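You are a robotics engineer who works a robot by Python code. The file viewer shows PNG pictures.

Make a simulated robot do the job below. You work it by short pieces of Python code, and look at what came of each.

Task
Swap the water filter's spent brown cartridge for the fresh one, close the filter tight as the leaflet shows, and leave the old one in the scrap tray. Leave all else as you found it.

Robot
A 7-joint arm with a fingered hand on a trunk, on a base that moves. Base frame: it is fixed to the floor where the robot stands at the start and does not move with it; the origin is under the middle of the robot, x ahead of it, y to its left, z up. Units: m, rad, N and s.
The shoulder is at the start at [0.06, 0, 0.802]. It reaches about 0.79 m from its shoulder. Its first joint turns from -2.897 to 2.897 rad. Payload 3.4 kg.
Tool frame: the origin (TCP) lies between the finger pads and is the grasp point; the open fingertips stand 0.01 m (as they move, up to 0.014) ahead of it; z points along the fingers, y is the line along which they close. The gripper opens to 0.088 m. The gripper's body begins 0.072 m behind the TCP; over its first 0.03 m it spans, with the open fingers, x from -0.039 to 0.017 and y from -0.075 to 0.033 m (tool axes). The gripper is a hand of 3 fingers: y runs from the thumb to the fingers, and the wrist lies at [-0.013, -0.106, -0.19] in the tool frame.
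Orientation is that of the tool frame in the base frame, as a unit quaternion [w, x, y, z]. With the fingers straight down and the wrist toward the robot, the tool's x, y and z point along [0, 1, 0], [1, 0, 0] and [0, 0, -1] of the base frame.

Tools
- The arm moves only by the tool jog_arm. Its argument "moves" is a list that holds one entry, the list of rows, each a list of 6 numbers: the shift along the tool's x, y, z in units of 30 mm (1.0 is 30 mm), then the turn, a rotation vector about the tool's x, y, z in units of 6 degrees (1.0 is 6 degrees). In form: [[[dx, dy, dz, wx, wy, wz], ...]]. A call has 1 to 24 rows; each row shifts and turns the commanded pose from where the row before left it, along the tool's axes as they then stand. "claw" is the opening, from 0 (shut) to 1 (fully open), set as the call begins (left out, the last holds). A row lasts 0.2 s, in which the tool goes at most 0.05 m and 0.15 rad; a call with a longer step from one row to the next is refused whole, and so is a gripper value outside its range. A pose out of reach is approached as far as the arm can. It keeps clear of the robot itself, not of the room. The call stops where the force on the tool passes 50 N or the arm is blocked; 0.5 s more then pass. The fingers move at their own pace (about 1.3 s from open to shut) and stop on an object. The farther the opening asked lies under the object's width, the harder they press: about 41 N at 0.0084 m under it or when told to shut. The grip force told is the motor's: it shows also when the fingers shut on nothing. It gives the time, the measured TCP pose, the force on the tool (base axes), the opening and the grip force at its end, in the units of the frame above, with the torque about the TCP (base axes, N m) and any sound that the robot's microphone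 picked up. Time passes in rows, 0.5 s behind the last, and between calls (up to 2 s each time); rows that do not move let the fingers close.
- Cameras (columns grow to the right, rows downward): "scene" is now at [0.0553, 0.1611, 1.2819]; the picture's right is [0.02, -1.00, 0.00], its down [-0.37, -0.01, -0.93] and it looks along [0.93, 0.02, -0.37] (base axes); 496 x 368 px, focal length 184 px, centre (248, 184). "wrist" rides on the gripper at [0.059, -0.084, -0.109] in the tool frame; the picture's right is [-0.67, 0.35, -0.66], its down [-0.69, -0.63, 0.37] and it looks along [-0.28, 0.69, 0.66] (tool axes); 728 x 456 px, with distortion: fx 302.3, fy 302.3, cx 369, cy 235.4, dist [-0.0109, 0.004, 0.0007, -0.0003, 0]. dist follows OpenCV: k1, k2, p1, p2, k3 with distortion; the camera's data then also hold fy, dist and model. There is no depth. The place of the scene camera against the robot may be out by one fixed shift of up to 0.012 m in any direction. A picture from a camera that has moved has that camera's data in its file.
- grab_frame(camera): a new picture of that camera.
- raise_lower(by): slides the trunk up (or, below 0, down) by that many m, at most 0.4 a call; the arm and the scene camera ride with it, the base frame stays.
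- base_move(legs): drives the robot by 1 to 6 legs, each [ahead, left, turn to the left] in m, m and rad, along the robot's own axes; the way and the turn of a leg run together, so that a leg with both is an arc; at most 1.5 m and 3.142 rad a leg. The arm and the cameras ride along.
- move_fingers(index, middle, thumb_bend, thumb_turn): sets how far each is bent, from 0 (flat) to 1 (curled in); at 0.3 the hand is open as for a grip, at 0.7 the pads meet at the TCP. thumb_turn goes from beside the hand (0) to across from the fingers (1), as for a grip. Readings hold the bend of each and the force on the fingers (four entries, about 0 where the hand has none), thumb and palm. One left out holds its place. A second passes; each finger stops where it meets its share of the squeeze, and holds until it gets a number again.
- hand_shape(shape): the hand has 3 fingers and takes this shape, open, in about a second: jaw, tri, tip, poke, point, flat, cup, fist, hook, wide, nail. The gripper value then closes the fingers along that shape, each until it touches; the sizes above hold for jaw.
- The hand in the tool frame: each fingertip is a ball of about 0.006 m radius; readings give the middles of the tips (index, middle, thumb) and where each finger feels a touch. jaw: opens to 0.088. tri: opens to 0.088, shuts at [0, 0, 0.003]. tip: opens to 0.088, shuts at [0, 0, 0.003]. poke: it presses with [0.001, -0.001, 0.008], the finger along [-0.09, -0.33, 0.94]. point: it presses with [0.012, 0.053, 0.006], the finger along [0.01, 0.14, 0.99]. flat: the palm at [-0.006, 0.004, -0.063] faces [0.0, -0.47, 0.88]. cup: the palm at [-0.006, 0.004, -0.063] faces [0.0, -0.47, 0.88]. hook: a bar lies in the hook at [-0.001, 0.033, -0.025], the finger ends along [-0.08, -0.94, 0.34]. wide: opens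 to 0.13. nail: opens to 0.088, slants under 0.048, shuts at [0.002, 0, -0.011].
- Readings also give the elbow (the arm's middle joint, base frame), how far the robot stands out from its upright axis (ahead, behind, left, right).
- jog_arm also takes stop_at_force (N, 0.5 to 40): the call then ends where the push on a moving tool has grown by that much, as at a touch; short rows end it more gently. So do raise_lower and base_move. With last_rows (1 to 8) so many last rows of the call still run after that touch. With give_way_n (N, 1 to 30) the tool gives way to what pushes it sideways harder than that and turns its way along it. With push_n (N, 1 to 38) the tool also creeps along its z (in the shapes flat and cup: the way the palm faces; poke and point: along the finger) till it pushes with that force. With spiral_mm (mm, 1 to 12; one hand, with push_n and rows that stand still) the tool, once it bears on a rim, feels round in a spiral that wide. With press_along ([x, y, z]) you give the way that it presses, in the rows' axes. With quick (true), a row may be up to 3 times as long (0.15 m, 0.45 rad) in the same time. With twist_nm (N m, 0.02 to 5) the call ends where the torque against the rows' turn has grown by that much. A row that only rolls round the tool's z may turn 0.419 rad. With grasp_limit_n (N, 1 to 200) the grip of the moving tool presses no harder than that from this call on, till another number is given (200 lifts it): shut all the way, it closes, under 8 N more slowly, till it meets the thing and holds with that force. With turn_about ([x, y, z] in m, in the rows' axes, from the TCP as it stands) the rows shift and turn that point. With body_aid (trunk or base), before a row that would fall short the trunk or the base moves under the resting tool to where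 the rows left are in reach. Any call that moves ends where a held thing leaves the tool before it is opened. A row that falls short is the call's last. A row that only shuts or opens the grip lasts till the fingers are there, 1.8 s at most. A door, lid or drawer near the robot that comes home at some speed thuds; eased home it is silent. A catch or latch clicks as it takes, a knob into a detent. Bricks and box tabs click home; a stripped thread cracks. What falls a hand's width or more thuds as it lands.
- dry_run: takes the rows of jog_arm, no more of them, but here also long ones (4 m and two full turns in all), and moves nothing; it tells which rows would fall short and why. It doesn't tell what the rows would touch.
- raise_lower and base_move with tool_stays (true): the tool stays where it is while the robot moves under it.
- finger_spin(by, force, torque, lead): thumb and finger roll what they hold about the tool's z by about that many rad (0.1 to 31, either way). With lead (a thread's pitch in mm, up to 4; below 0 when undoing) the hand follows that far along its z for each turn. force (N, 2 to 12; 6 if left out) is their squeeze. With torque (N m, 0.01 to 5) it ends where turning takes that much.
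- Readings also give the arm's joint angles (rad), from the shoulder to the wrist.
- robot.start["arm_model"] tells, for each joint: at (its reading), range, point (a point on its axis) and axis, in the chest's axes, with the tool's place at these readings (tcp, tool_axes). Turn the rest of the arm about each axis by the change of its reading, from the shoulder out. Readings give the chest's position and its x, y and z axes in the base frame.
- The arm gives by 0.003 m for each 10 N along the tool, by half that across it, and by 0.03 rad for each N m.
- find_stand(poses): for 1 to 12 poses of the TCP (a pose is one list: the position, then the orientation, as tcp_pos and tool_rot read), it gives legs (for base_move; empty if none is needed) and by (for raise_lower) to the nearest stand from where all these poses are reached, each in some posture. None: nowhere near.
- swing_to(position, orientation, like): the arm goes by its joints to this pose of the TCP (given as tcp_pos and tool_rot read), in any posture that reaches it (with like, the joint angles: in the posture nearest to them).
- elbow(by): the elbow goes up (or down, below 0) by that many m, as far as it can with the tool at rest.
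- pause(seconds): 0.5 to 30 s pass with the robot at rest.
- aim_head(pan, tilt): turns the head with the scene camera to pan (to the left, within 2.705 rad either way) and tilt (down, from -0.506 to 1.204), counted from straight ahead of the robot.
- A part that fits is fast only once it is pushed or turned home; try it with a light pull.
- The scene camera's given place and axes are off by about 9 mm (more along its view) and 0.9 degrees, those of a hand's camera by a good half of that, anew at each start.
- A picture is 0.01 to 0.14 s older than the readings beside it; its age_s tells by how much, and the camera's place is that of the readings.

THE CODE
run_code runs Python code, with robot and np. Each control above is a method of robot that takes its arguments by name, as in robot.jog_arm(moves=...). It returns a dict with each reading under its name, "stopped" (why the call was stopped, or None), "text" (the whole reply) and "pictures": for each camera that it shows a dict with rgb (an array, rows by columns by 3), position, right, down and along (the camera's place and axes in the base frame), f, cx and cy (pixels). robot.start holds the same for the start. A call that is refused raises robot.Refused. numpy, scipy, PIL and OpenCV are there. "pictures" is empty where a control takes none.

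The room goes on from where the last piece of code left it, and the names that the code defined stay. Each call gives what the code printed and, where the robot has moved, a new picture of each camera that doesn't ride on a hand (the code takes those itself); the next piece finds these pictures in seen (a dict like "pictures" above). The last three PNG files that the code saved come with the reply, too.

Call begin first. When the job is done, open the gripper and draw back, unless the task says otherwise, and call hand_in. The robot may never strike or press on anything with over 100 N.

Request:
begin()

```text
The code runs in /workdir/runs/start0.
time_s: 0.0
tcp_pos: [0.3943, 0.2479, 1.0362]
tool_rot: [0.0, 0.708, 0.707, -0.001]
ft_force: [-0.2, 0.2, -0.1]
moment: [0.0, -0.03, -0.01]
finger_gap: 0.0877
finger_force: 0.0
shape: jaw
bend: [0.3, 0.3, 0.3, 0.97]
finger forces: [0.0, 0.0, 0.0, 0.0, 0.0, 0.1]
fingertips: [[0.0049, 0.0489, 0.002], [-0.0094, 0.0501, 0.0022], [0.0, -0.0502, 0.0013]]
joint angles: [-0.714, 0.12, 0.098, 0.986, -0.463, 1.557, 0.702]
elbow: [0.1054, 0.0433, 1.0557]
trunk travel left (down, up): [-0.275, 0.315]
robot x, y, heading: [-0.0005, 0.0064, -0.001]
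stands out: [0.458, 0.245, 0.325, 0.236]
chest position: [-0.0004, 0.0004, 0.8012]
chest axes: [[1.0, 0.0, 0.0005], [0.0, 1.0, -0.0009], [-0.0005, 0.0009, 1.0]]
head pan, tilt: [0.017, 0.375]
at 0 s; pictures: scene
```

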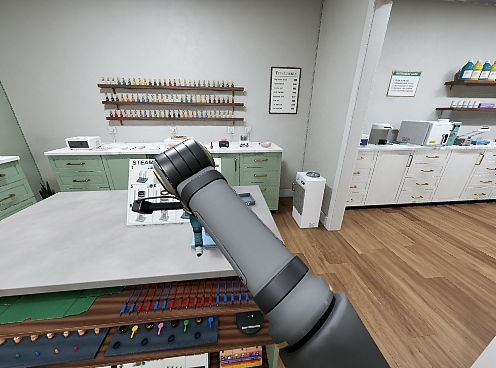

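```python
import numpy as np
from PIL import Image
print({k:(v if k not in('pictures',) else None) for k,v in robot.start.items()})
r=robot.grab_frame(camera="wrist")
print(r['text'])
p=r['pictures']['wrist']
print({k:v for k,v in p.items() if k!='rgb'})
Image.fromarray(p['rgb']).save('w.png')
s=robot.start['pictures']['scene']
print({k:v for k,v in s.items() if k!='rgb'})
Image.fromarray(s['rgb']).resize((1488,1104),Image.LANCZOS).save('s.png')
```

```text
{'stopped': None, 'text': 'time_s: 0.0\ntcp_pos: [0.3943, 0.2479, 1.0362]\ntool_rot: [0.0, 0.708, 0.707, -0.001]\nft_force: [-0.2, 0.2, -0.1]\nmoment: [0.0, -0.03, -0.01]\nfinger_gap: 0.0877\nfinger_force: 0.0\nshape: jaw\nbend: [0.3, 0.3, 0.3, 0.97]\nfinger forces: [0.0, 0.0, 0.0, 0.0, 0.0, 0.1]\nfingertips: [[0.0049, 0.0489, 0.002], [-0.0094, 0.0501, 0.0022], [0.0, -0.0502, 0.0013]]\njoint angles: [-0.714, 0.12, 0.098, 0.986, -0.463, 1.557, 0.702]\nelbow: [0.1054, 0.0433, 1.0557]\ntrunk travel left (down, up): [-0.275, 0.315]\nrobot x, y, heading: [-0.0005, 0.0064, -0.001]\nstands out: [0.458, 0.245, 0.325, 0.236]\nchest position: [-0.0004, 0.0004, 0.8012]\nchest axes: [[1.0, 0.0, 0.0005], [0.0, 1.0, -0.0009], [-0.0005, 0.0009, 1.0]]\nhead pan, tilt: [0.017, 0.375]', 'time_s': 0.0, 'tcp_pos': [0.3943, 0.2479, 1.0362], 'tool_rot': [0.0, 0.708, 0.707, -0.001], 'ft_force': [-0.2, 0.2, -0.1], 'moment': [0.0, -0.03, -0.01], 'finger_gap': 0.0877, 'finger_force': 0.0, 'shape': 'jaw', 'bend': [0.3, 0.3, 0.3, 0.97], 'finger forces': [0.0, 0.0, 0.0, 0.0, 0.0, 0.1], 'fingertips': [[0.0049, 0.0489, 0.002], [-0.0094, 0.0501, 0.0022], [0.0, -0.0502, 0.0013]], 'joint angles': [-0.714, 0.12, 0.098, 0.986, -0.463, 1.557, 0.702], 'elbow': [0.1054, 0.0433, 1.0557], 'trunk travel left (down, up)': [-0.275, 0.315], 'robot x, y, heading':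 [-0.0005, 0.0064, -0.001], 'stands out': [0.458, 0.245, 0.325, 0.236], 'chest position': [-0.0004, 0.0004, 0.8012], 'chest axes': [[1.0, 0.0, 0.0005], [0.0, 1.0, -0.0009], [-0.0005, 0.0009, 1.0]], 'head pan, tilt': [0.017, 0.375], 'pictures': None, 'arm_model': {'at': [-0.71436, 0.12008, 0.09791, 0.98646, -0.46216, 1.55631, 0.70075], 'range': [[-2.86234, 2.86234], [-1.46608, 2.05949], [-2.56563, 2.56563], [0.03491, 2.56563], [-2.86234, 2.86234], [-2.00713, 2.00713], [-3.00197, 3.00197]], 'point': [[0.0603, -0.0006, -0.1532], [0.0604, -0.0007, 0.0003], [0.0675, 0.0053, 0.0779], [0.1075, 0.0442, 0.2548], [0.1588, 0.0968, 0.33], [0.2896, 0.2329, 0.4247], [0.3317, 0.2329, 0.3688]], 'axis': [[-0.0005, 0.0009, -1.0], [-0.6551, 0.7556, 0.001], [0.091, 0.0776, 0.9928], [-0.7252, 0.6884, 0.0127], [0.6194, 0.6443, 0.4486], [-0.5151, 0.7647, -0.387], [0.6014, 0.0007, -0.799]], 'slides': [False, False, False, False, False, False, False], 'tcp': [0.3954, 0.2457, 0.2349], 'tool_axes': [[0.0001, 1.0, 0.0009], [1.0, -0.0001, -0.0006], [-0.0006, 0.0009, -1.0]]}}
taken
{'position': array([0.3113, 0.3071, 1.1451]), 'right': array([ 0.3485, -0.6697,  0.6557]), 'down': array([-0.6301, -0.6853, -0.3651]), 'along': array([ 0.6939, -0.286 , -0.6609]), 'f': 302.3, 'cx': 369.0, 'cy': 235.4, 'fy': 302.3, 'dist': array([-0.0109,  0.004 ,  0.0007, -0.0003,  0.    ]), 'model': 'radial', 'age_s': 0.033}
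{'position': array([0.0553, 0.1611, 1.2819]), 'right': array([ 1.770e-02, -9.998e-01,  9.000e-04]), 'down': array([-0.3661, -0.0073, -0.9305]), 'along': array([ 0.9304,  0.0162, -0.3662]), 'f': 183.7, 'cx': 248.0, 'cy': 184.0, 'age_s': 0.028}
at 0 s; pictures: w.png, s.png
```

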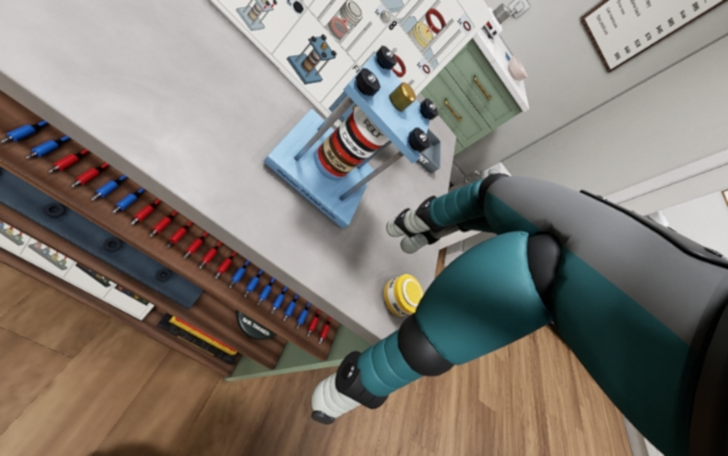

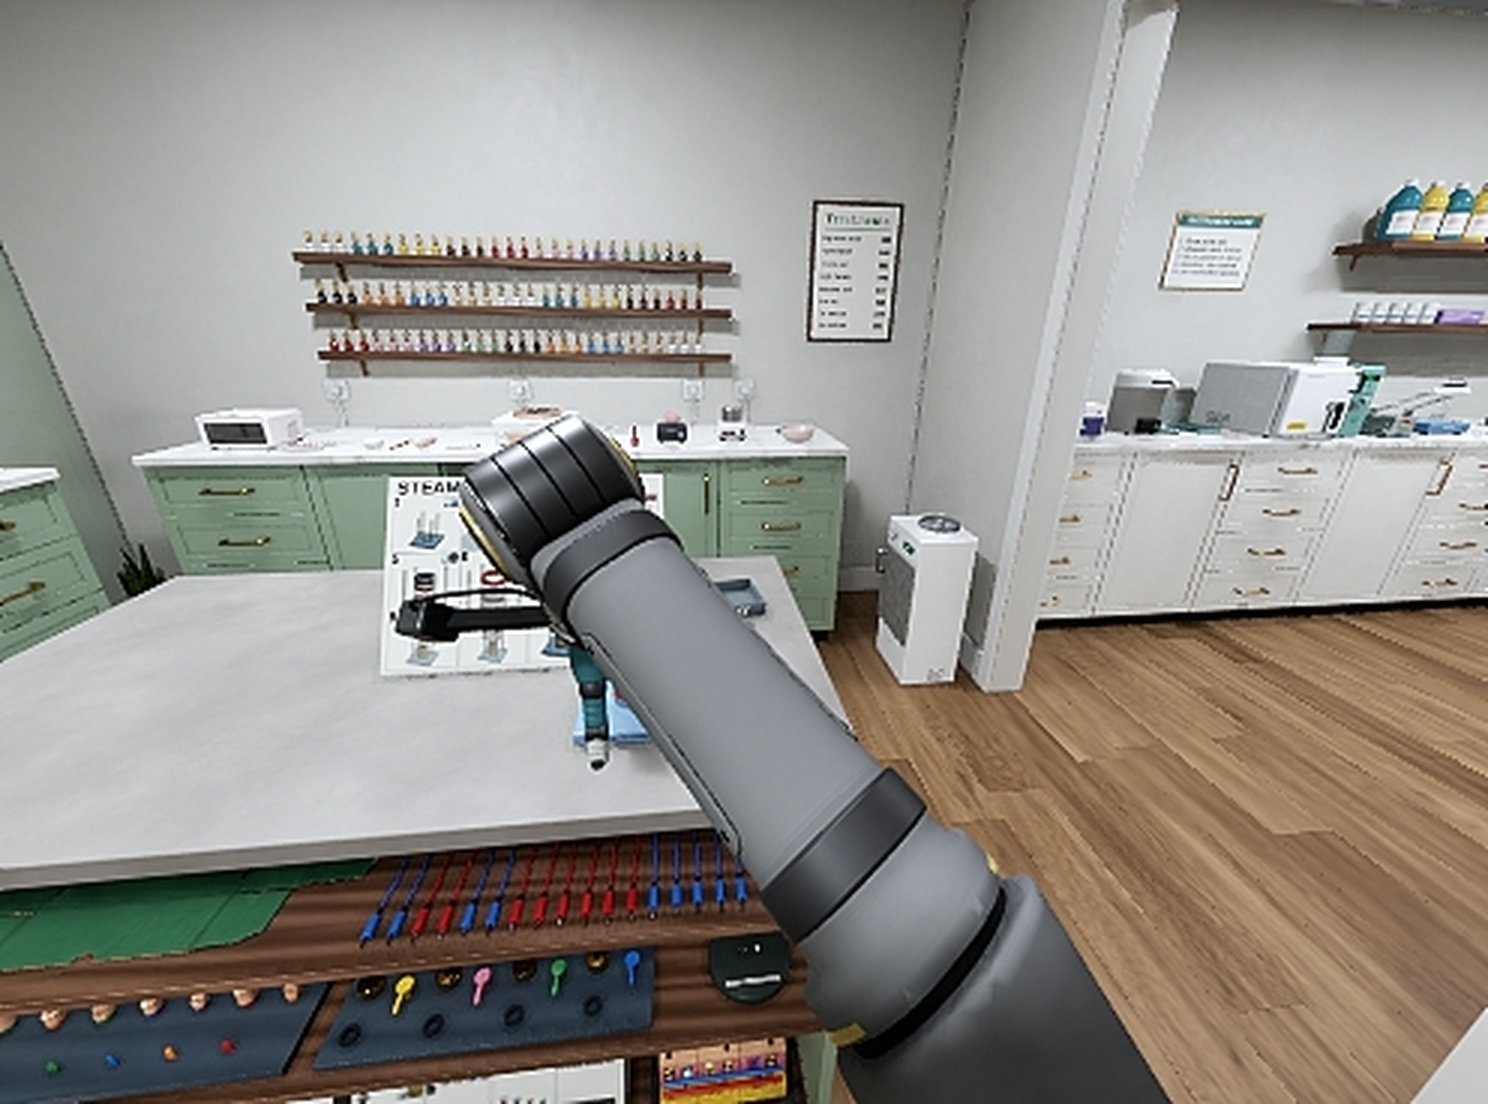

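```python
import cv2, time
from scipy.spatial.transform import Rotation as Rot
def q2R(q): return Rot.from_quat([q[1],q[2],q[3],q[0]]).as_matrix()
def R2q(R):
    q=Rot.from_matrix(R).as_quat(); return [float(q[3]),float(q[0]),float(q[1]),float(q[2])]
S={'r':robot.start}
def upd(r):
    if 'tcp_pos' in r: S['r']=r
    return r
def pose():
    r=S['r']; return np.array(r['tcp_pos']), q2R(r['tool_rot'])
def brief(r=None):
    r=r or S['r']
    print('t',r['time_s'],'stop',r['stopped'],'pos',r['tcp_pos'],'q',r['tool_rot'],'F',r['ft_force'],'M',r['moment'],'gap',r['finger_gap'],'gf',r['finger_force'],'J',r['joint angles'])
    known=('time_s','tcp_pos','tool_rot','ft_force','moment','finger_gap','finger_force','shape','bend','finger forces','fingertips','joint angles','elbow','trunk travel','robot x','stands out','chest','head pan')
    for l in r['text'].split('\n'):
        if not l.startswith(known): print('   >',l)
def rows_to(p0,R0,p1,R1,step=0.03,astep=0.12):
    p1=np.array(p1,float)
    rv=Rot.from_matrix(R0.T@R1).as_rotvec()
    n=int(max(1,np.ceil(np.linalg.norm(p1-p0)/step-1e-6),np.ceil(np.linalg.norm(rv)/astep-1e-6)))
    rows=[];R=R0.copy()
    for i in range(n):
        d=R.T@((p1-p0)/n)
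        rows.append([float(x) for x in list(d/0.03)+list(rv/n/np.radians(6))])
        R=R@Rot.from_rotvec(rv/n).as_matrix()
    return rows
def goto(p1,R1=None,step=0.03,astep=0.12,quiet=False,**kw):
    p0,R0=pose()
    if R1 is None: R1=R0
    rows=rows_to(p0,R0,p1,R1,step,astep)
    for i in range(0,len(rows),24):
        r=upd(robot.jog_arm(moves=[rows[i:i+24]],**kw))
        if r['stopped']: break
    if not quiet or r['stopped']: brief(r)
    return r
def dry(p1,R1=None):
    p0,R0=pose()
    if R1 is None: R1=R0
    print(robot.dry_run(moves=[rows_to(p0,R0,p1,R1,0.1,0.3)])['text'])
PICS={}
def grab(cam,name=None):
    p=robot.grab_frame(camera=cam)['pictures'][cam]
    p=dict(p); p['tcp']=pose()
    if name: PICS[name]=p
    return p
def Kd(p):
    K=np.array([[p['f'],0,p['cx']],[0,p.get('fy',p['f']),p['cy']],[0,0,1.]]); return K,np.array(p.get('dist',np.zeros(5)),float)
def camR(p):
    M=np.array([p['right'],p['down'],p['along']]).T
    U,_,V=np.linalg.svd(M); return U@V
def proj(p,X):
    X=np.atleast_2d(np.array(X,float)); K,d=Kd(p)
    Xc=(X-p['position'])@camR(p)
    return cv2.projectPoints(Xc,np.zeros(3),np.zeros(3),K,d)[0].reshape(-1,2)
def ray(p,u,v):
    K,d=Kd(p); n=cv2.undistortPoints(np.array([[[u,v]]],float),K,d)[0,0]
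    w=camR(p)@np.array([n[0],n[1],1]); return w/np.linalg.norm(w)
def onz(p,u,v,z):
    w=ray(p,u,v); return p['position']+w*(z-p['position'][2])/w[2]
def tri(obs):
    A=np.zeros((3,3));b=np.zeros(3)
    for p,u,v in obs:
        w=ray(p,u,v);M=np.eye(3)-np.outer(w,w);A+=M;b+=M@p['position']
    X=np.linalg.solve(A,b)
    return X,[np.round(proj(p,X)[0]-[u,v],1) for p,u,v in obs]
def virt(p,target=None,f=900,size=(1000,800),up=(0,0,1),dirn=None):
    # upright virtual view at same camera position
    a=np.array(dirn,float) if dirn is not None else (np.array(target,float)-p['position'] if target is not None else np.array(p['along']))
    a=a/np.linalg.norm(a); r=np.cross(a,up); r/=np.linalg.norm(r); d=np.cross(a,r)
    K,dist=Kd(p); Kn=np.array([[f,0,size[0]/2],[0,f,size[1]/2],[0,0,1.]])
    Rr=np.array([r,d,a])@camR(p)
    m1,m2=cv2.initUndistortRectifyMap(K,dist,Rr,Kn,size,cv2.CV_32FC1)
    im=cv2.remap(p['rgb'],m1,m2,cv2.INTER_CUBIC)
    return dict(rgb=im,position=p['position'],right=r,down=d,along=a,f=f,cx=size[0]/2,cy=size[1]/2)
def save(p,name,s=1):
    im=Image.fromarray(p['rgb'] if isinstance(p,dict) else p)
    if s!=1: im=im.resize((int(im.width*s),int(im.height*s)),Image.LANCZOS)
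    im.save(name)
w0=grab('wrist','w0')
save(virt(w0,f=450,size=(1100,900)),'w.png')
p0,R0=pose()
dry([0.30,-0.15,1.05])
```

```text
every row is in reach
fingertips at the last pose, as now bent (base frame): [[0.35, -0.146, 1.047], [0.351, -0.16, 1.046], [0.251, -0.151, 1.048]]
at 0 s; pictures: scene, w.png
```

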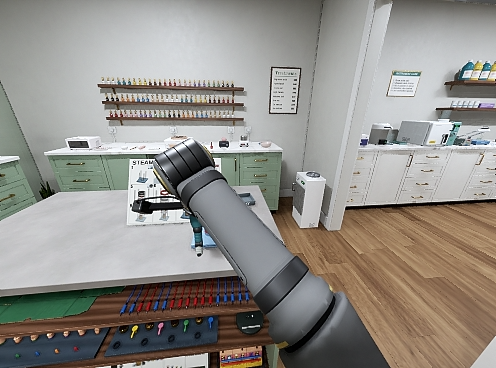

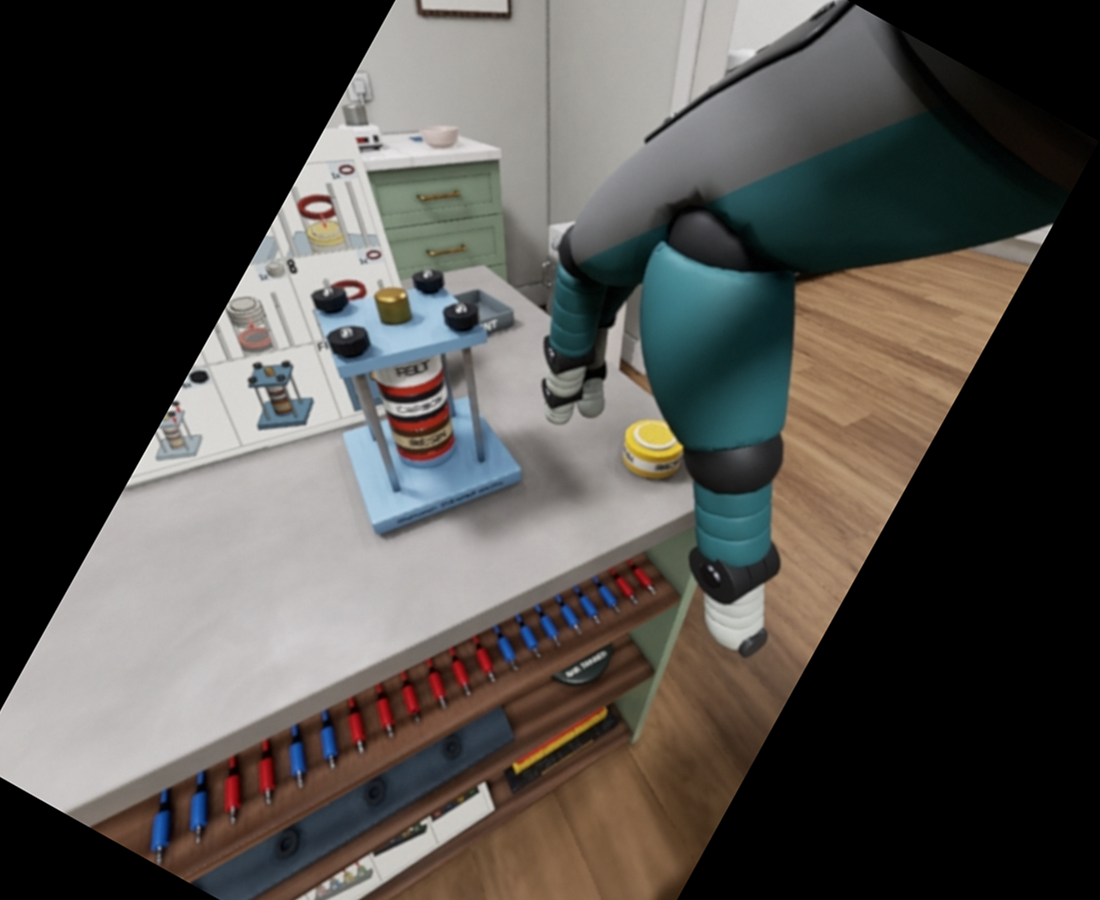

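```python
goto([0.36,-0.15,1.08])
r=upd(robot.aim_head(pan=0.1,tilt=0.55))
s1=grab('scene','s1'); w1=grab('wrist','w1')
save(s1,'s.png',3); save(w1,'w.png')
print({k:v for k,v in s1.items() if k!='rgb'})
```

```text
t 3.5 stop None pos [0.3601, -0.1517, 1.0795] q [0.0, 0.708, 0.707, 0.0] F [0.1, 0.7, 0.4] M [0.01, -0.01, -0.04] gap 0.0878 gf 0.1 J [-0.497, -0.117, -1.018, 1.014, 0.22, 1.621, -0.471]
   > joints allow a turn about the tool's z of: [1.571, -0.175]
{'position': array([0.0496, 0.1695, 1.262 ]), 'right': array([ 1.008e-01, -9.949e-01,  4.000e-04]), 'down': array([-0.5193, -0.0529, -0.8529]), 'along': array([ 0.8486,  0.0858, -0.522 ]), 'f': 183.7, 'cx': 248.0, 'cy': 184.0, 'age_s': 0.052, 'tcp': (array([ 0.3617, -0.1518,  1.0806]), array([[ 0.00141442,  0.999998  ,  0.00141243],
       [ 0.999998  , -0.00141243, -0.00141442],
       [-0.00141243,  0.00141442, -0.999998  ]]))}
at 5 s; pictures: scene, s.png, w.png
```

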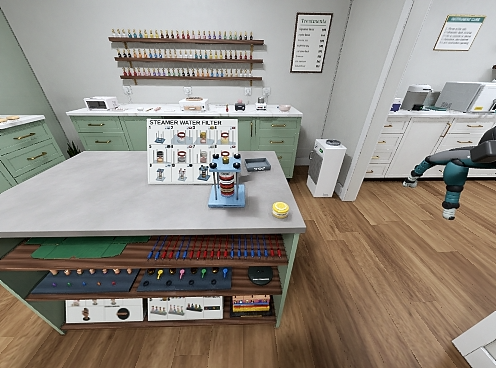

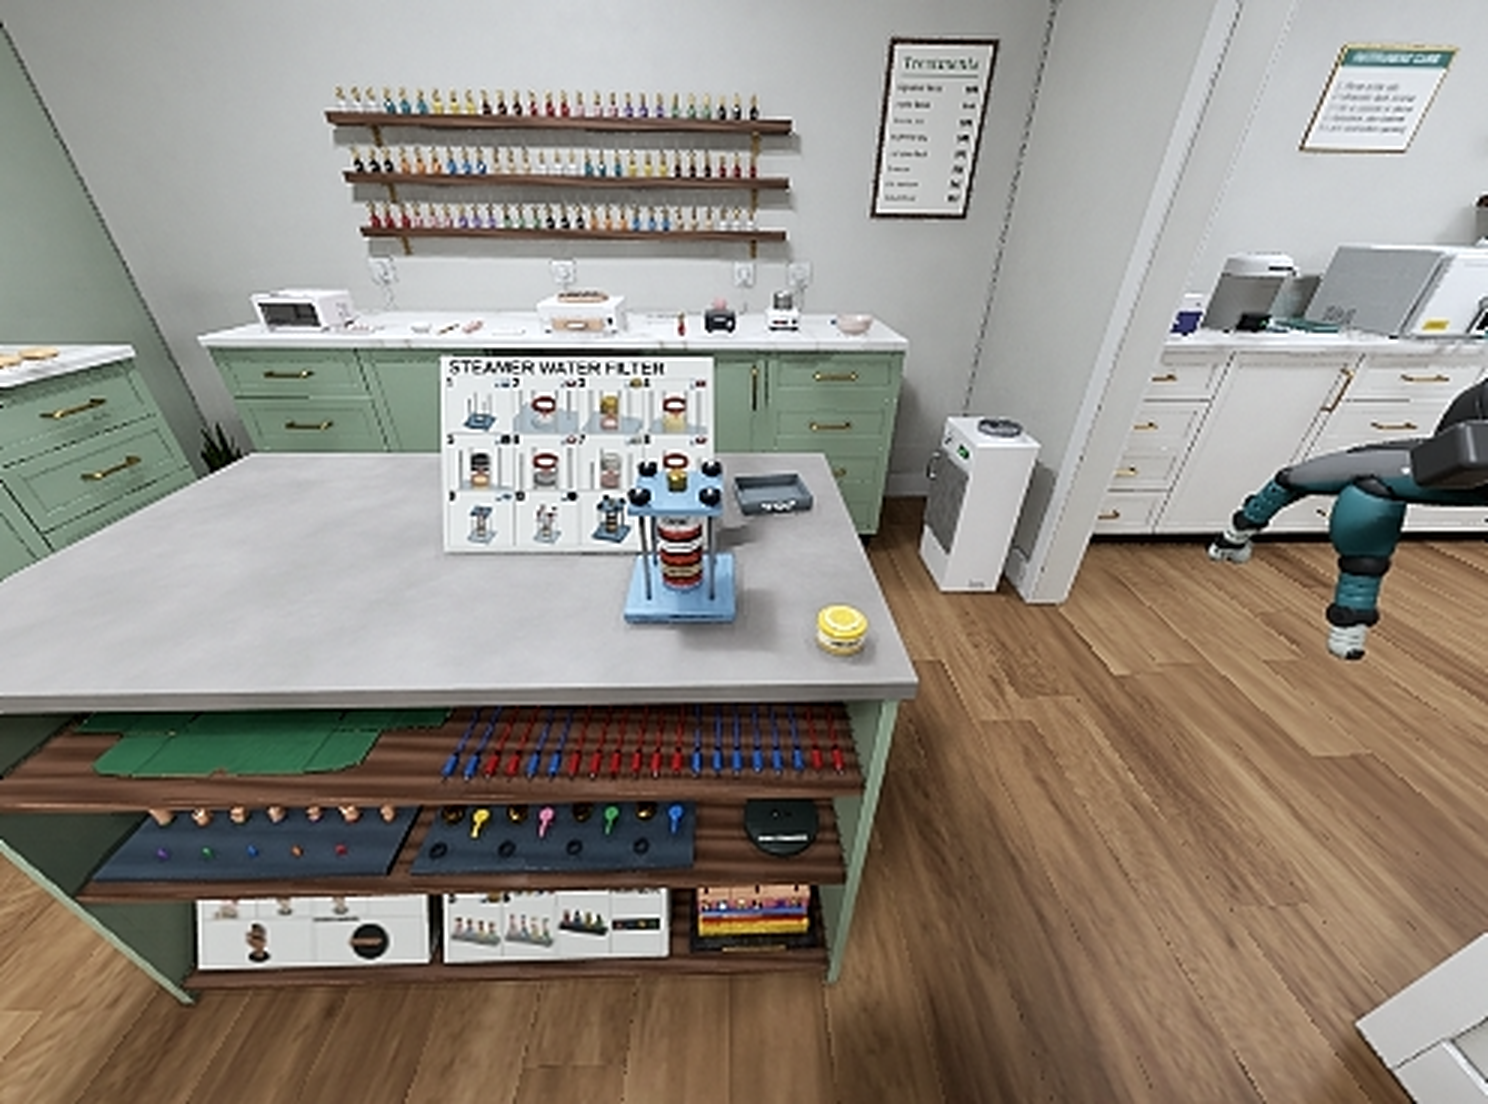

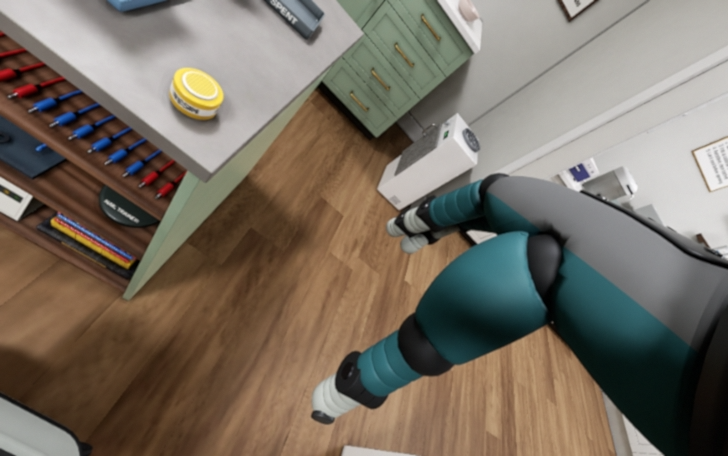

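```python
print(tri([(w0,408,292),(w1,200,87),(s1,842/3,619/3)]))
print('brass',tri([(w0,407,91),(s1,677/3,472/3)]))
print('table corner',tri([(w1,211,173),(s1,917/3,683/3)]))
print('table corner far',tri([(w1,363,32),(s1,826/3,455/3)]))
for u,v in [(445,552),(630,552),(625,620),(735,620),(741,515),(812,508),(800,475),(0,700),(245,455)]:
    print(u,v,onz(s1,u/3,v/3,0.84))
```

```text
(array([0.59680154, 0.08757496, 0.84562797]), [array([-6., -4.]), array([-7.7, -2. ]), array([ 4.5, -1.8])])
brass (array([0.58264377, 0.29525627, 1.03458968]), [array([-3.8,  4.9]), array([-0.2, -1.6])])
table corner (array([0.57315746, 0.00392452, 0.76040081]), [array([ 0. , -0.1]), array([0. , 0.1])])
table corner far (array([1.36761389, 0.09634656, 0.76034868]), [array([-2.4,  2.6]), array([ 0.1, -1.5])])
445 552 [0.69117552 0.67502898 0.84      ]
630 552 [0.71867801 0.40519164 0.84      ]
625 620 [0.56270712 0.36732852 0.84      ]
735 620 [0.57630301 0.23375064 0.84      ]
741 515 [0.85132142 0.25553941 0.84      ]
812 508 [0.88875023 0.13904941 0.84      ]
800 475 [1.02541611 0.16120591 0.84      ]
0 700 [0.37137382 0.96385809 0.84      ]
245 455 [1.0118731  1.29866265 0.84      ]
at 5 s; pictures: none, as the robot has not moved
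```

```python
r=upd(robot.raise_lower(by=0.15)); print(r['text'])
r=upd(robot.base_move(legs=[[0.0,0.25,0.0]])); print(r['text'])
s2=grab('scene','s2'); save(s2,'s.png',3)
```

```text
time_s: 7.1
tcp_pos: [0.3599, -0.1513, 1.2289]
tool_rot: [0.001, 0.708, 0.707, 0.0]
ft_force: [0.0, 0.3, -1.0]
moment: [0.01, 0.02, 0.02]
finger_gap: 0.0878
finger_force: 0.0
shape: jaw
bend: [0.3, 0.3, 0.3, 0.97]
finger forces: [0.1, 0.1, 0.1, 0.1, 0.0, 0.1]
fingertips: [[0.0049, 0.0489, 0.002], [-0.0094, 0.0501, 0.0022], [0.0, -0.0502, 0.0013]]
joint angles: [-0.503, -0.122, -1.014, 1.018, 0.209, 1.62, -0.468]
elbow: [0.0636, -0.0361, 1.2088]
trunk travel left (down, up): [-0.425, 0.165]
robot x, y, heading: [-0.0005, 0.0064, -0.001]
stands out: [0.424, 0.245, 0.242, 0.236]
chest position: [-0.0003, 0.0009, 0.9509]
chest axes: [[1.0, 0.0, 0.0007], [0.0, 1.0, -0.0003], [-0.0007, 0.0003, 1.0]]
head pan, tilt: [0.101, 0.55]
time_s: 9.0
tcp_pos: [0.3603, 0.0986, 1.2304]
tool_rot: [0.0, 0.707, 0.707, 0.0]
ft_force: [0.7, 0.0, 1.3]
moment: [0.06, -0.03, 0.02]
finger_gap: 0.0878
finger_force: 0.1
shape: jaw
bend: [0.3, 0.3, 0.3, 0.97]
finger forces: [0.0, 0.1, 0.0, 0.0, 0.1, 0.0]
fingertips: [[0.0049, 0.0489, 0.002], [-0.0094, 0.0501, 0.0022], [0.0, -0.0502, 0.0013]]
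joint angles: [-0.503, -0.119, -1.019, 1.014, 0.215, 1.621, -0.468]
elbow: [0.0616, 0.2206, 1.2119]
trunk travel left (down, up): [-0.425, 0.165]
robot x, y, heading: [-0.0002, 0.2511, 0.006]
stands out: [0.424, 0.245, 0.262, 0.262]
chest position: [-0.001, 0.2495, 0.9513]
chest axes: [[1.0, 0.003, 0.0006], [-0.003, 1.0, 0.0004], [-0.0006, -0.0004, 1.0]]
head pan, tilt: [0.101, 0.55]
at 9 s; pictures: scene, s.png
```

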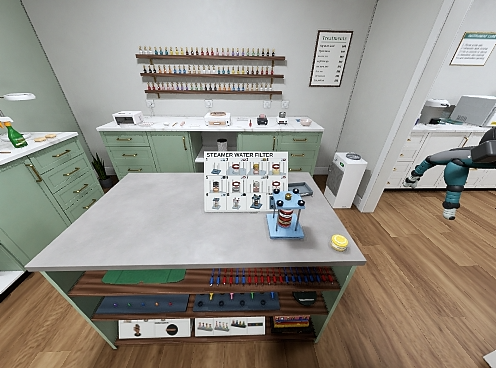

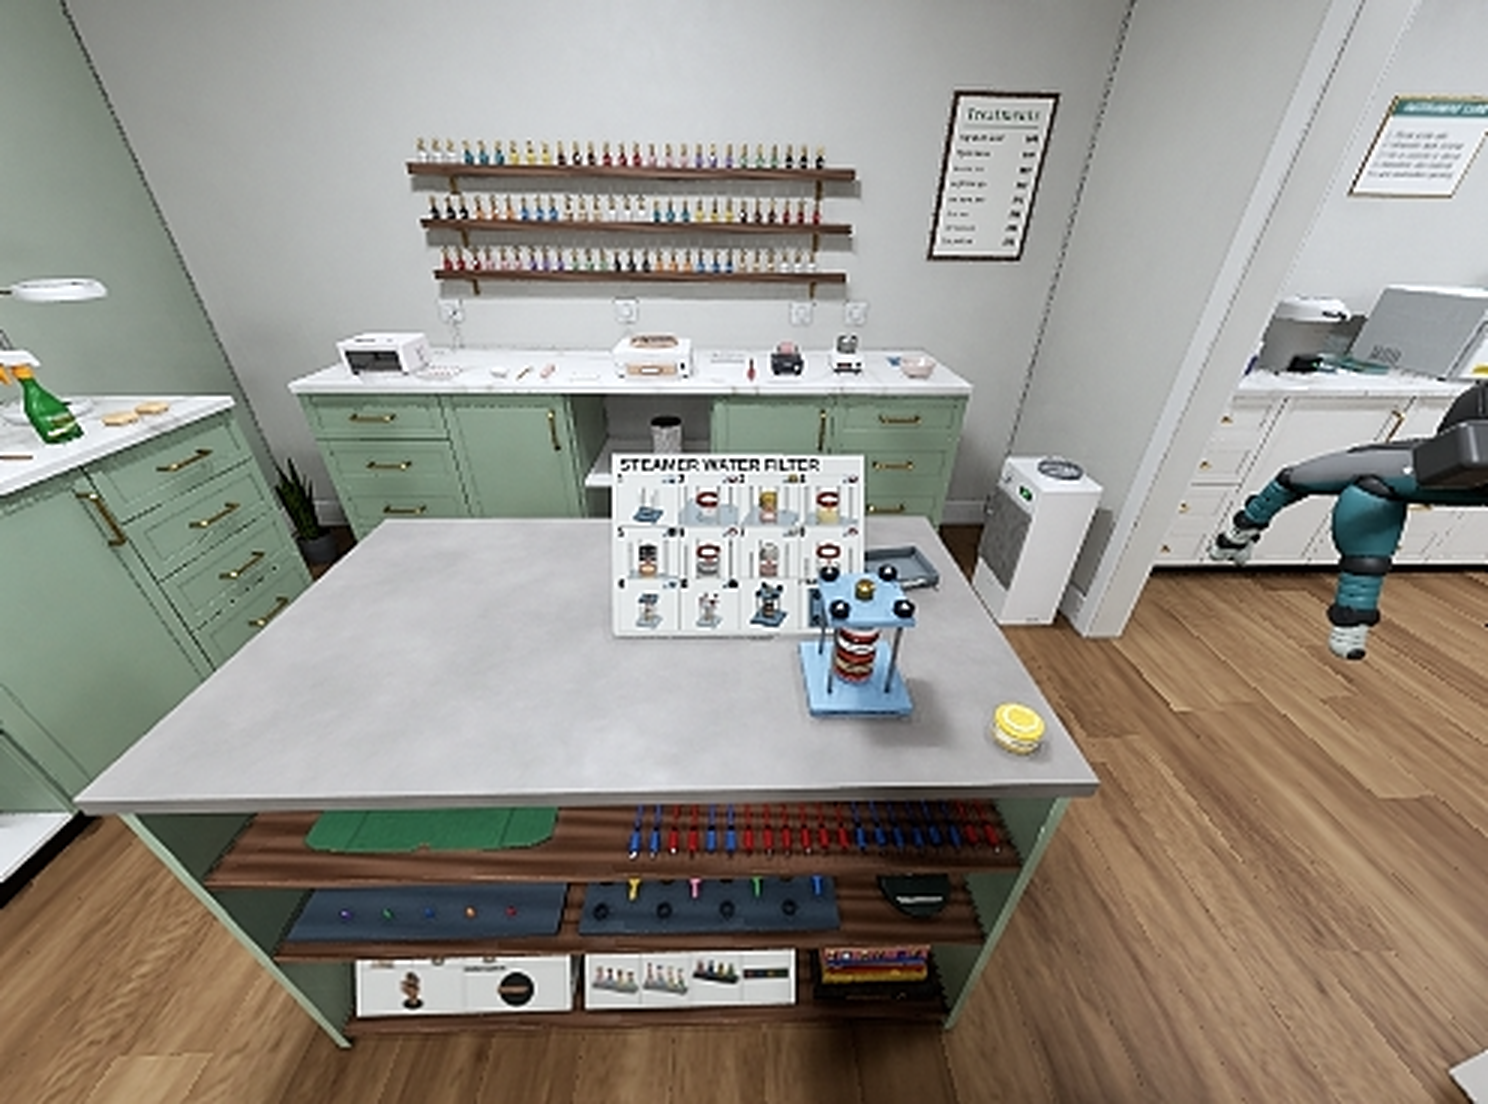

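```python
def t2(n,a,b): 
    X,e=tri([(s1,a[0]/3,a[1]/3),(s2,b[0]/3,b[1]/3)]); print(n,X.round(3),e)
t2('corner',(917,683),(1099,783))
t2('leaf TL',(440,357),(612,455))
t2('leaf TR',(713,357),(864,456))
t2('leaf BL',(445,552),(613,635))
t2('brass',(677,472),(865,584))
t2('yellow',(842,619),(1020,718))
t2('base FL',(625,615),(808,708))
t2('base FR',(735,615),(913,708))
t2('far corner',(826,455),(927,520))
```

```text
corner [0.539 0.015 0.793] [array([ 0., -0.]), array([-0.,  0.])]
leaf TL [0.878 0.724 1.075] [array([-0.,  0.]), array([ 0., -0.])]
leaf TR [0.932 0.309 1.071] [array([-0.3,  0.4]), array([ 0.3, -0.4])]
leaf BL [0.74  0.713 0.808] [array([ 0. , -0.1]), array([-0. ,  0.1])]
brass [0.679 0.319 0.985] [array([-0.2,  0.4]), array([ 0.2, -0.4])]
yellow [0.602 0.102 0.832] [array([ 0. , -0.1]), array([-0. ,  0.1])]
base FL [0.613 0.386 0.807] [array([ 0. , -0.1]), array([-0. ,  0.1])]
base FR [0.621 0.238 0.814] [array([ 0.2, -0.3]), array([-0.1,  0.3])]
far corner [1.249 0.104 0.793] [array([-0.2,  0.3]), array([ 0.2, -0.3])]
at 9 s; pictures: none, as the robot has not moved
```

```python
r=upd(robot.base_move(legs=[[0.14,0.02,0.0],[0,0,0.11]])); print(r['robot x, y, heading'],r['stands out'])
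tp,tR=w0['tcp']; CT=tR.T@(w0['position']-tp); CR=tR.T@camR(w0); print(CT,CR)
def Rdown(yaw_deg,tilt=0):
    R=np.array([[0,1,0],[1,0,0],[0,0,-1.]]).T
    return Rot.from_euler('z',yaw_deg,degrees=True).as_matrix()@Rot.from_euler('y',-tilt,degrees=True).as_matrix()@R
def lookpose(cam,target,px=(300,190),Rn=None):
    Rn=Rdown(7) if Rn is None else Rn
    d=CR@np.array([(px[0]-369)/302.3,(px[1]-235.4)/302.3,1]); d/=np.linalg.norm(d)
    t=np.array(target)-np.array(cam); t/=np.linalg.norm(t)
    a=Rn@d; ax=np.cross(a,t); ang=np.arctan2(np.linalg.norm(ax),a@t)
    R=Rot.from_rotvec(ax/np.linalg.norm(ax)*ang).as_matrix()@Rn
    return np.array(cam)-R@CT,R
P,R=lookpose([0.56,0.52,1.14],[0.835,0.515,0.94],px=(290,180))
print(P,R); dry(P,R)
```

```text
[0.1364, 0.271, 0.113] [0.425, 0.275, 0.279, 0.278]
[ 0.05892862 -0.08323738 -0.108866  ] [[-0.67018279 -0.68569036 -0.28404888]
 [ 0.3485242  -0.62864149  0.69522713]
 [-0.65527545  0.36693135  0.66028438]]
[0.66342956 0.45598623 1.05364369] [[-0.02290231  0.98214368  0.18673315]
 [ 0.99624203  0.03802665 -0.07781901]
 [-0.08353029  0.18424918 -0.97932371]]
every row is in reach
fingertips at the last pose, as now bent (base frame): [[0.713, 0.463, 1.061], [0.715, 0.449, 1.061], [0.616, 0.454, 1.044]]
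at 11 s; pictures: scene
```

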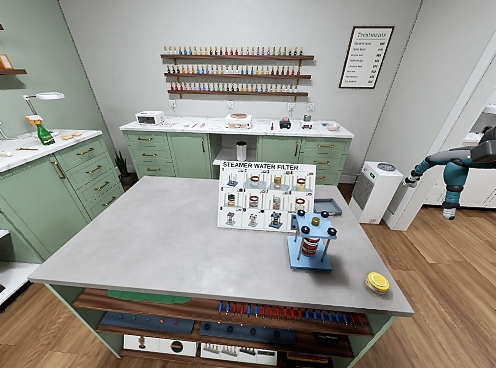

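```python
goto(P+[0,0,0.12],R,quiet=True); goto(P,R)
robot.pause(seconds=0.5)
w2=grab('wrist','w2'); save(w2,'w.png')
N=np.array([-0.88,-0.11,0.46])
save(virt(w2,dirn=-N,f=800,size=(1500,1200)),'v.png')
```

```text
t 16.2 stop None pos [0.6634, 0.4548, 1.0526] q [0.095, 0.693, 0.714, 0.036] F [-0.7, -0.5, -0.6] M [-0.02, 0.02, 0.02] gap 0.0878 gf 0.1 J [-0.698, 0.093, -0.344, 1.553, -0.499, 0.812, 0.637]
   > joints allow a turn about the tool's z of: [1.396, -1.745]
at 17 s; pictures: scene, w.png, v.png
```

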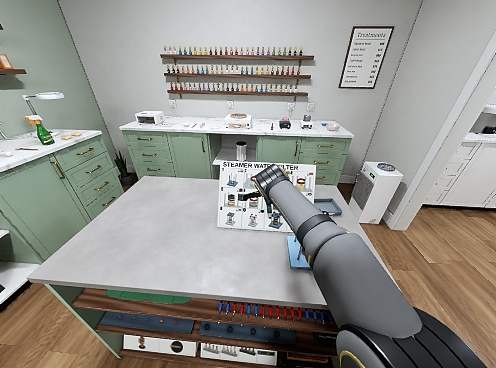

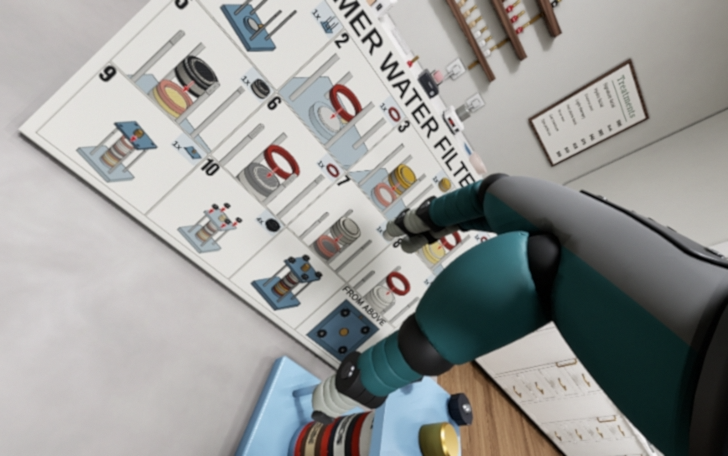

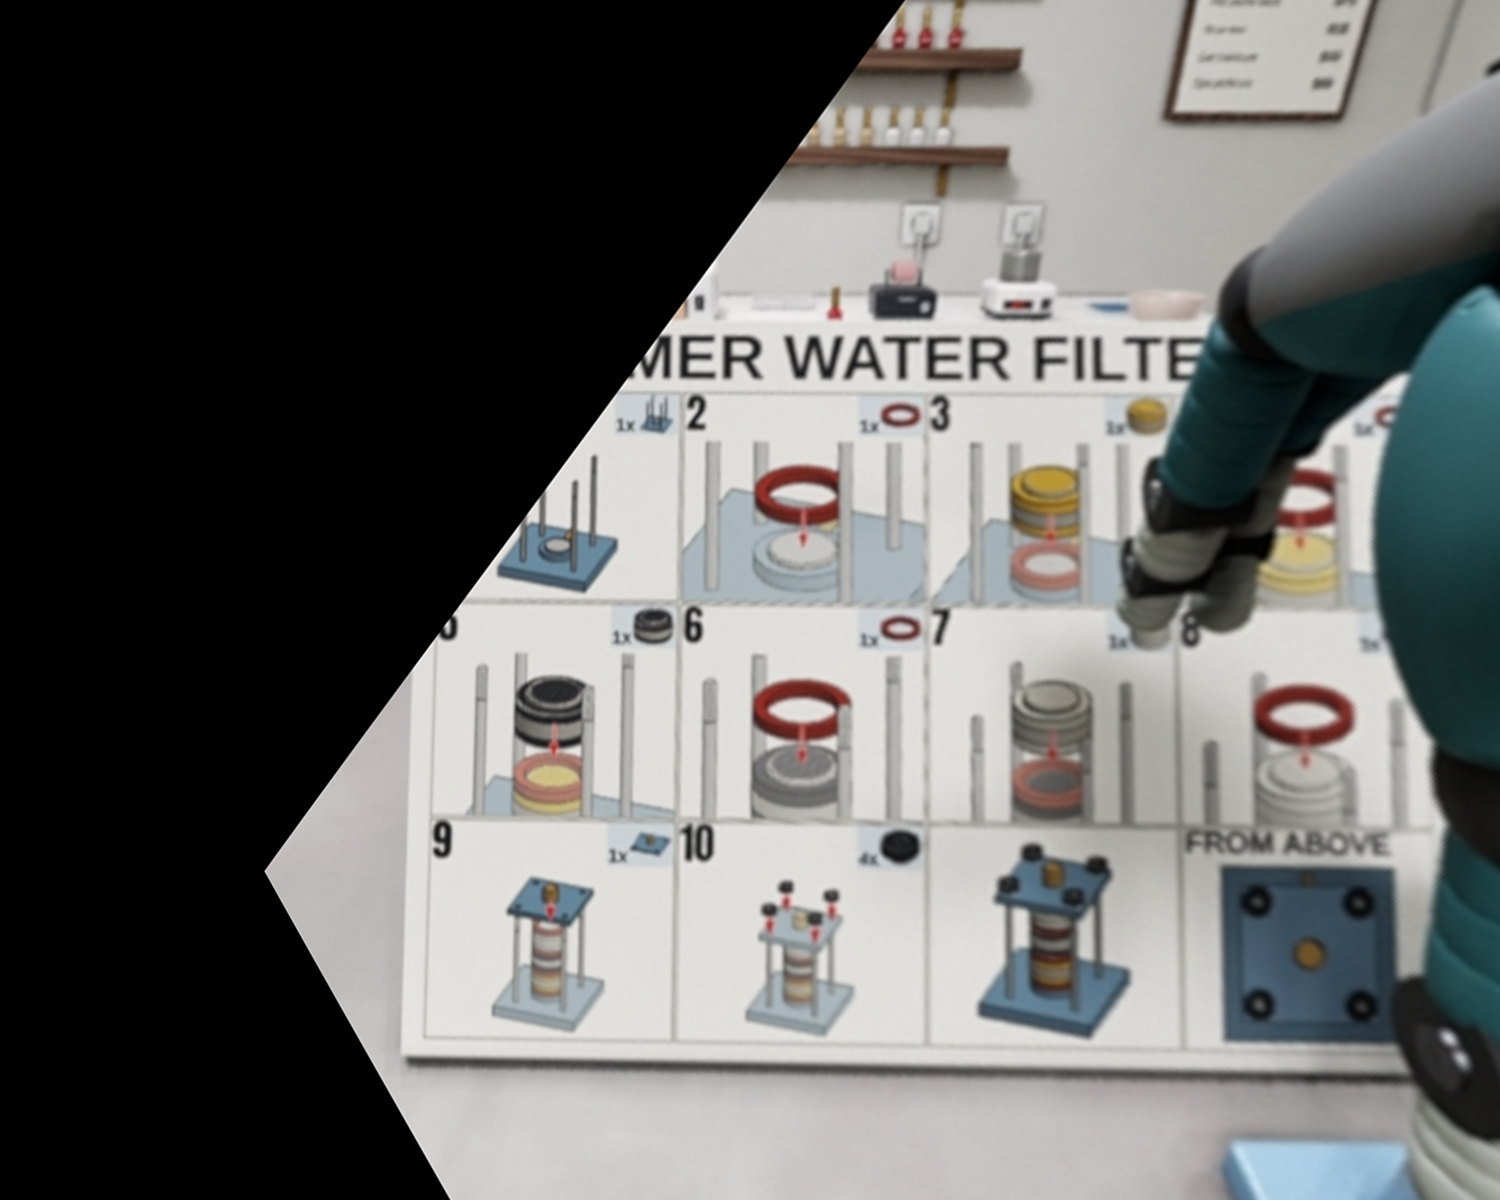

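```python
def view(name,cam,target,px=(290,180),Rn=None,go=True):
    P,R=lookpose(cam,target,px,Rn)
    print(name,P.round(3),'tool z',R[:,2].round(2))
    if go:
        goto(P,R,quiet=True); upd(robot.pause(seconds=0.7)); 
        print('  err',(pose()[0]-P).round(4))
        return grab('wrist',name)
    return P,R
a=view('c1',[0.60,0.42,1.22],[0.85,0.40,0.96],px=(260,150))
save(virt(a,dirn=-N,f=900,size=(1500,1400)),'v1.png')
a=view('c2',[0.46,0.36,1.17],[0.68,0.32,0.88],px=(280,200))
save(virt(a,[0.68,0.32,0.88],f=1200,size=(1200,1100)),'v2.png')
a=view('c3',[0.40,0.33,1.00],[0.68,0.32,0.88],px=(270,190))
save(virt(a,[0.68,0.32,0.88],f=1200,size=(1200,1100)),'v3.png')
```

```text
c1 [0.68  0.335 1.127] tool z [ 0.01 -0.2  -0.98]
  err [-0.0009 -0.0026  0.0005]
c2 [0.539 0.287 1.067] tool z [-0.04 -0.14 -0.99]
  err [-0.0007  0.0032 -0.0009]
c3 [0.522 0.262 0.948] tool z [ 0.46 -0.1  -0.88]
  err [0.0035 0.0094 0.0365]
at 25 s; pictures: scene, v1.png, v2.png, v3.png
```

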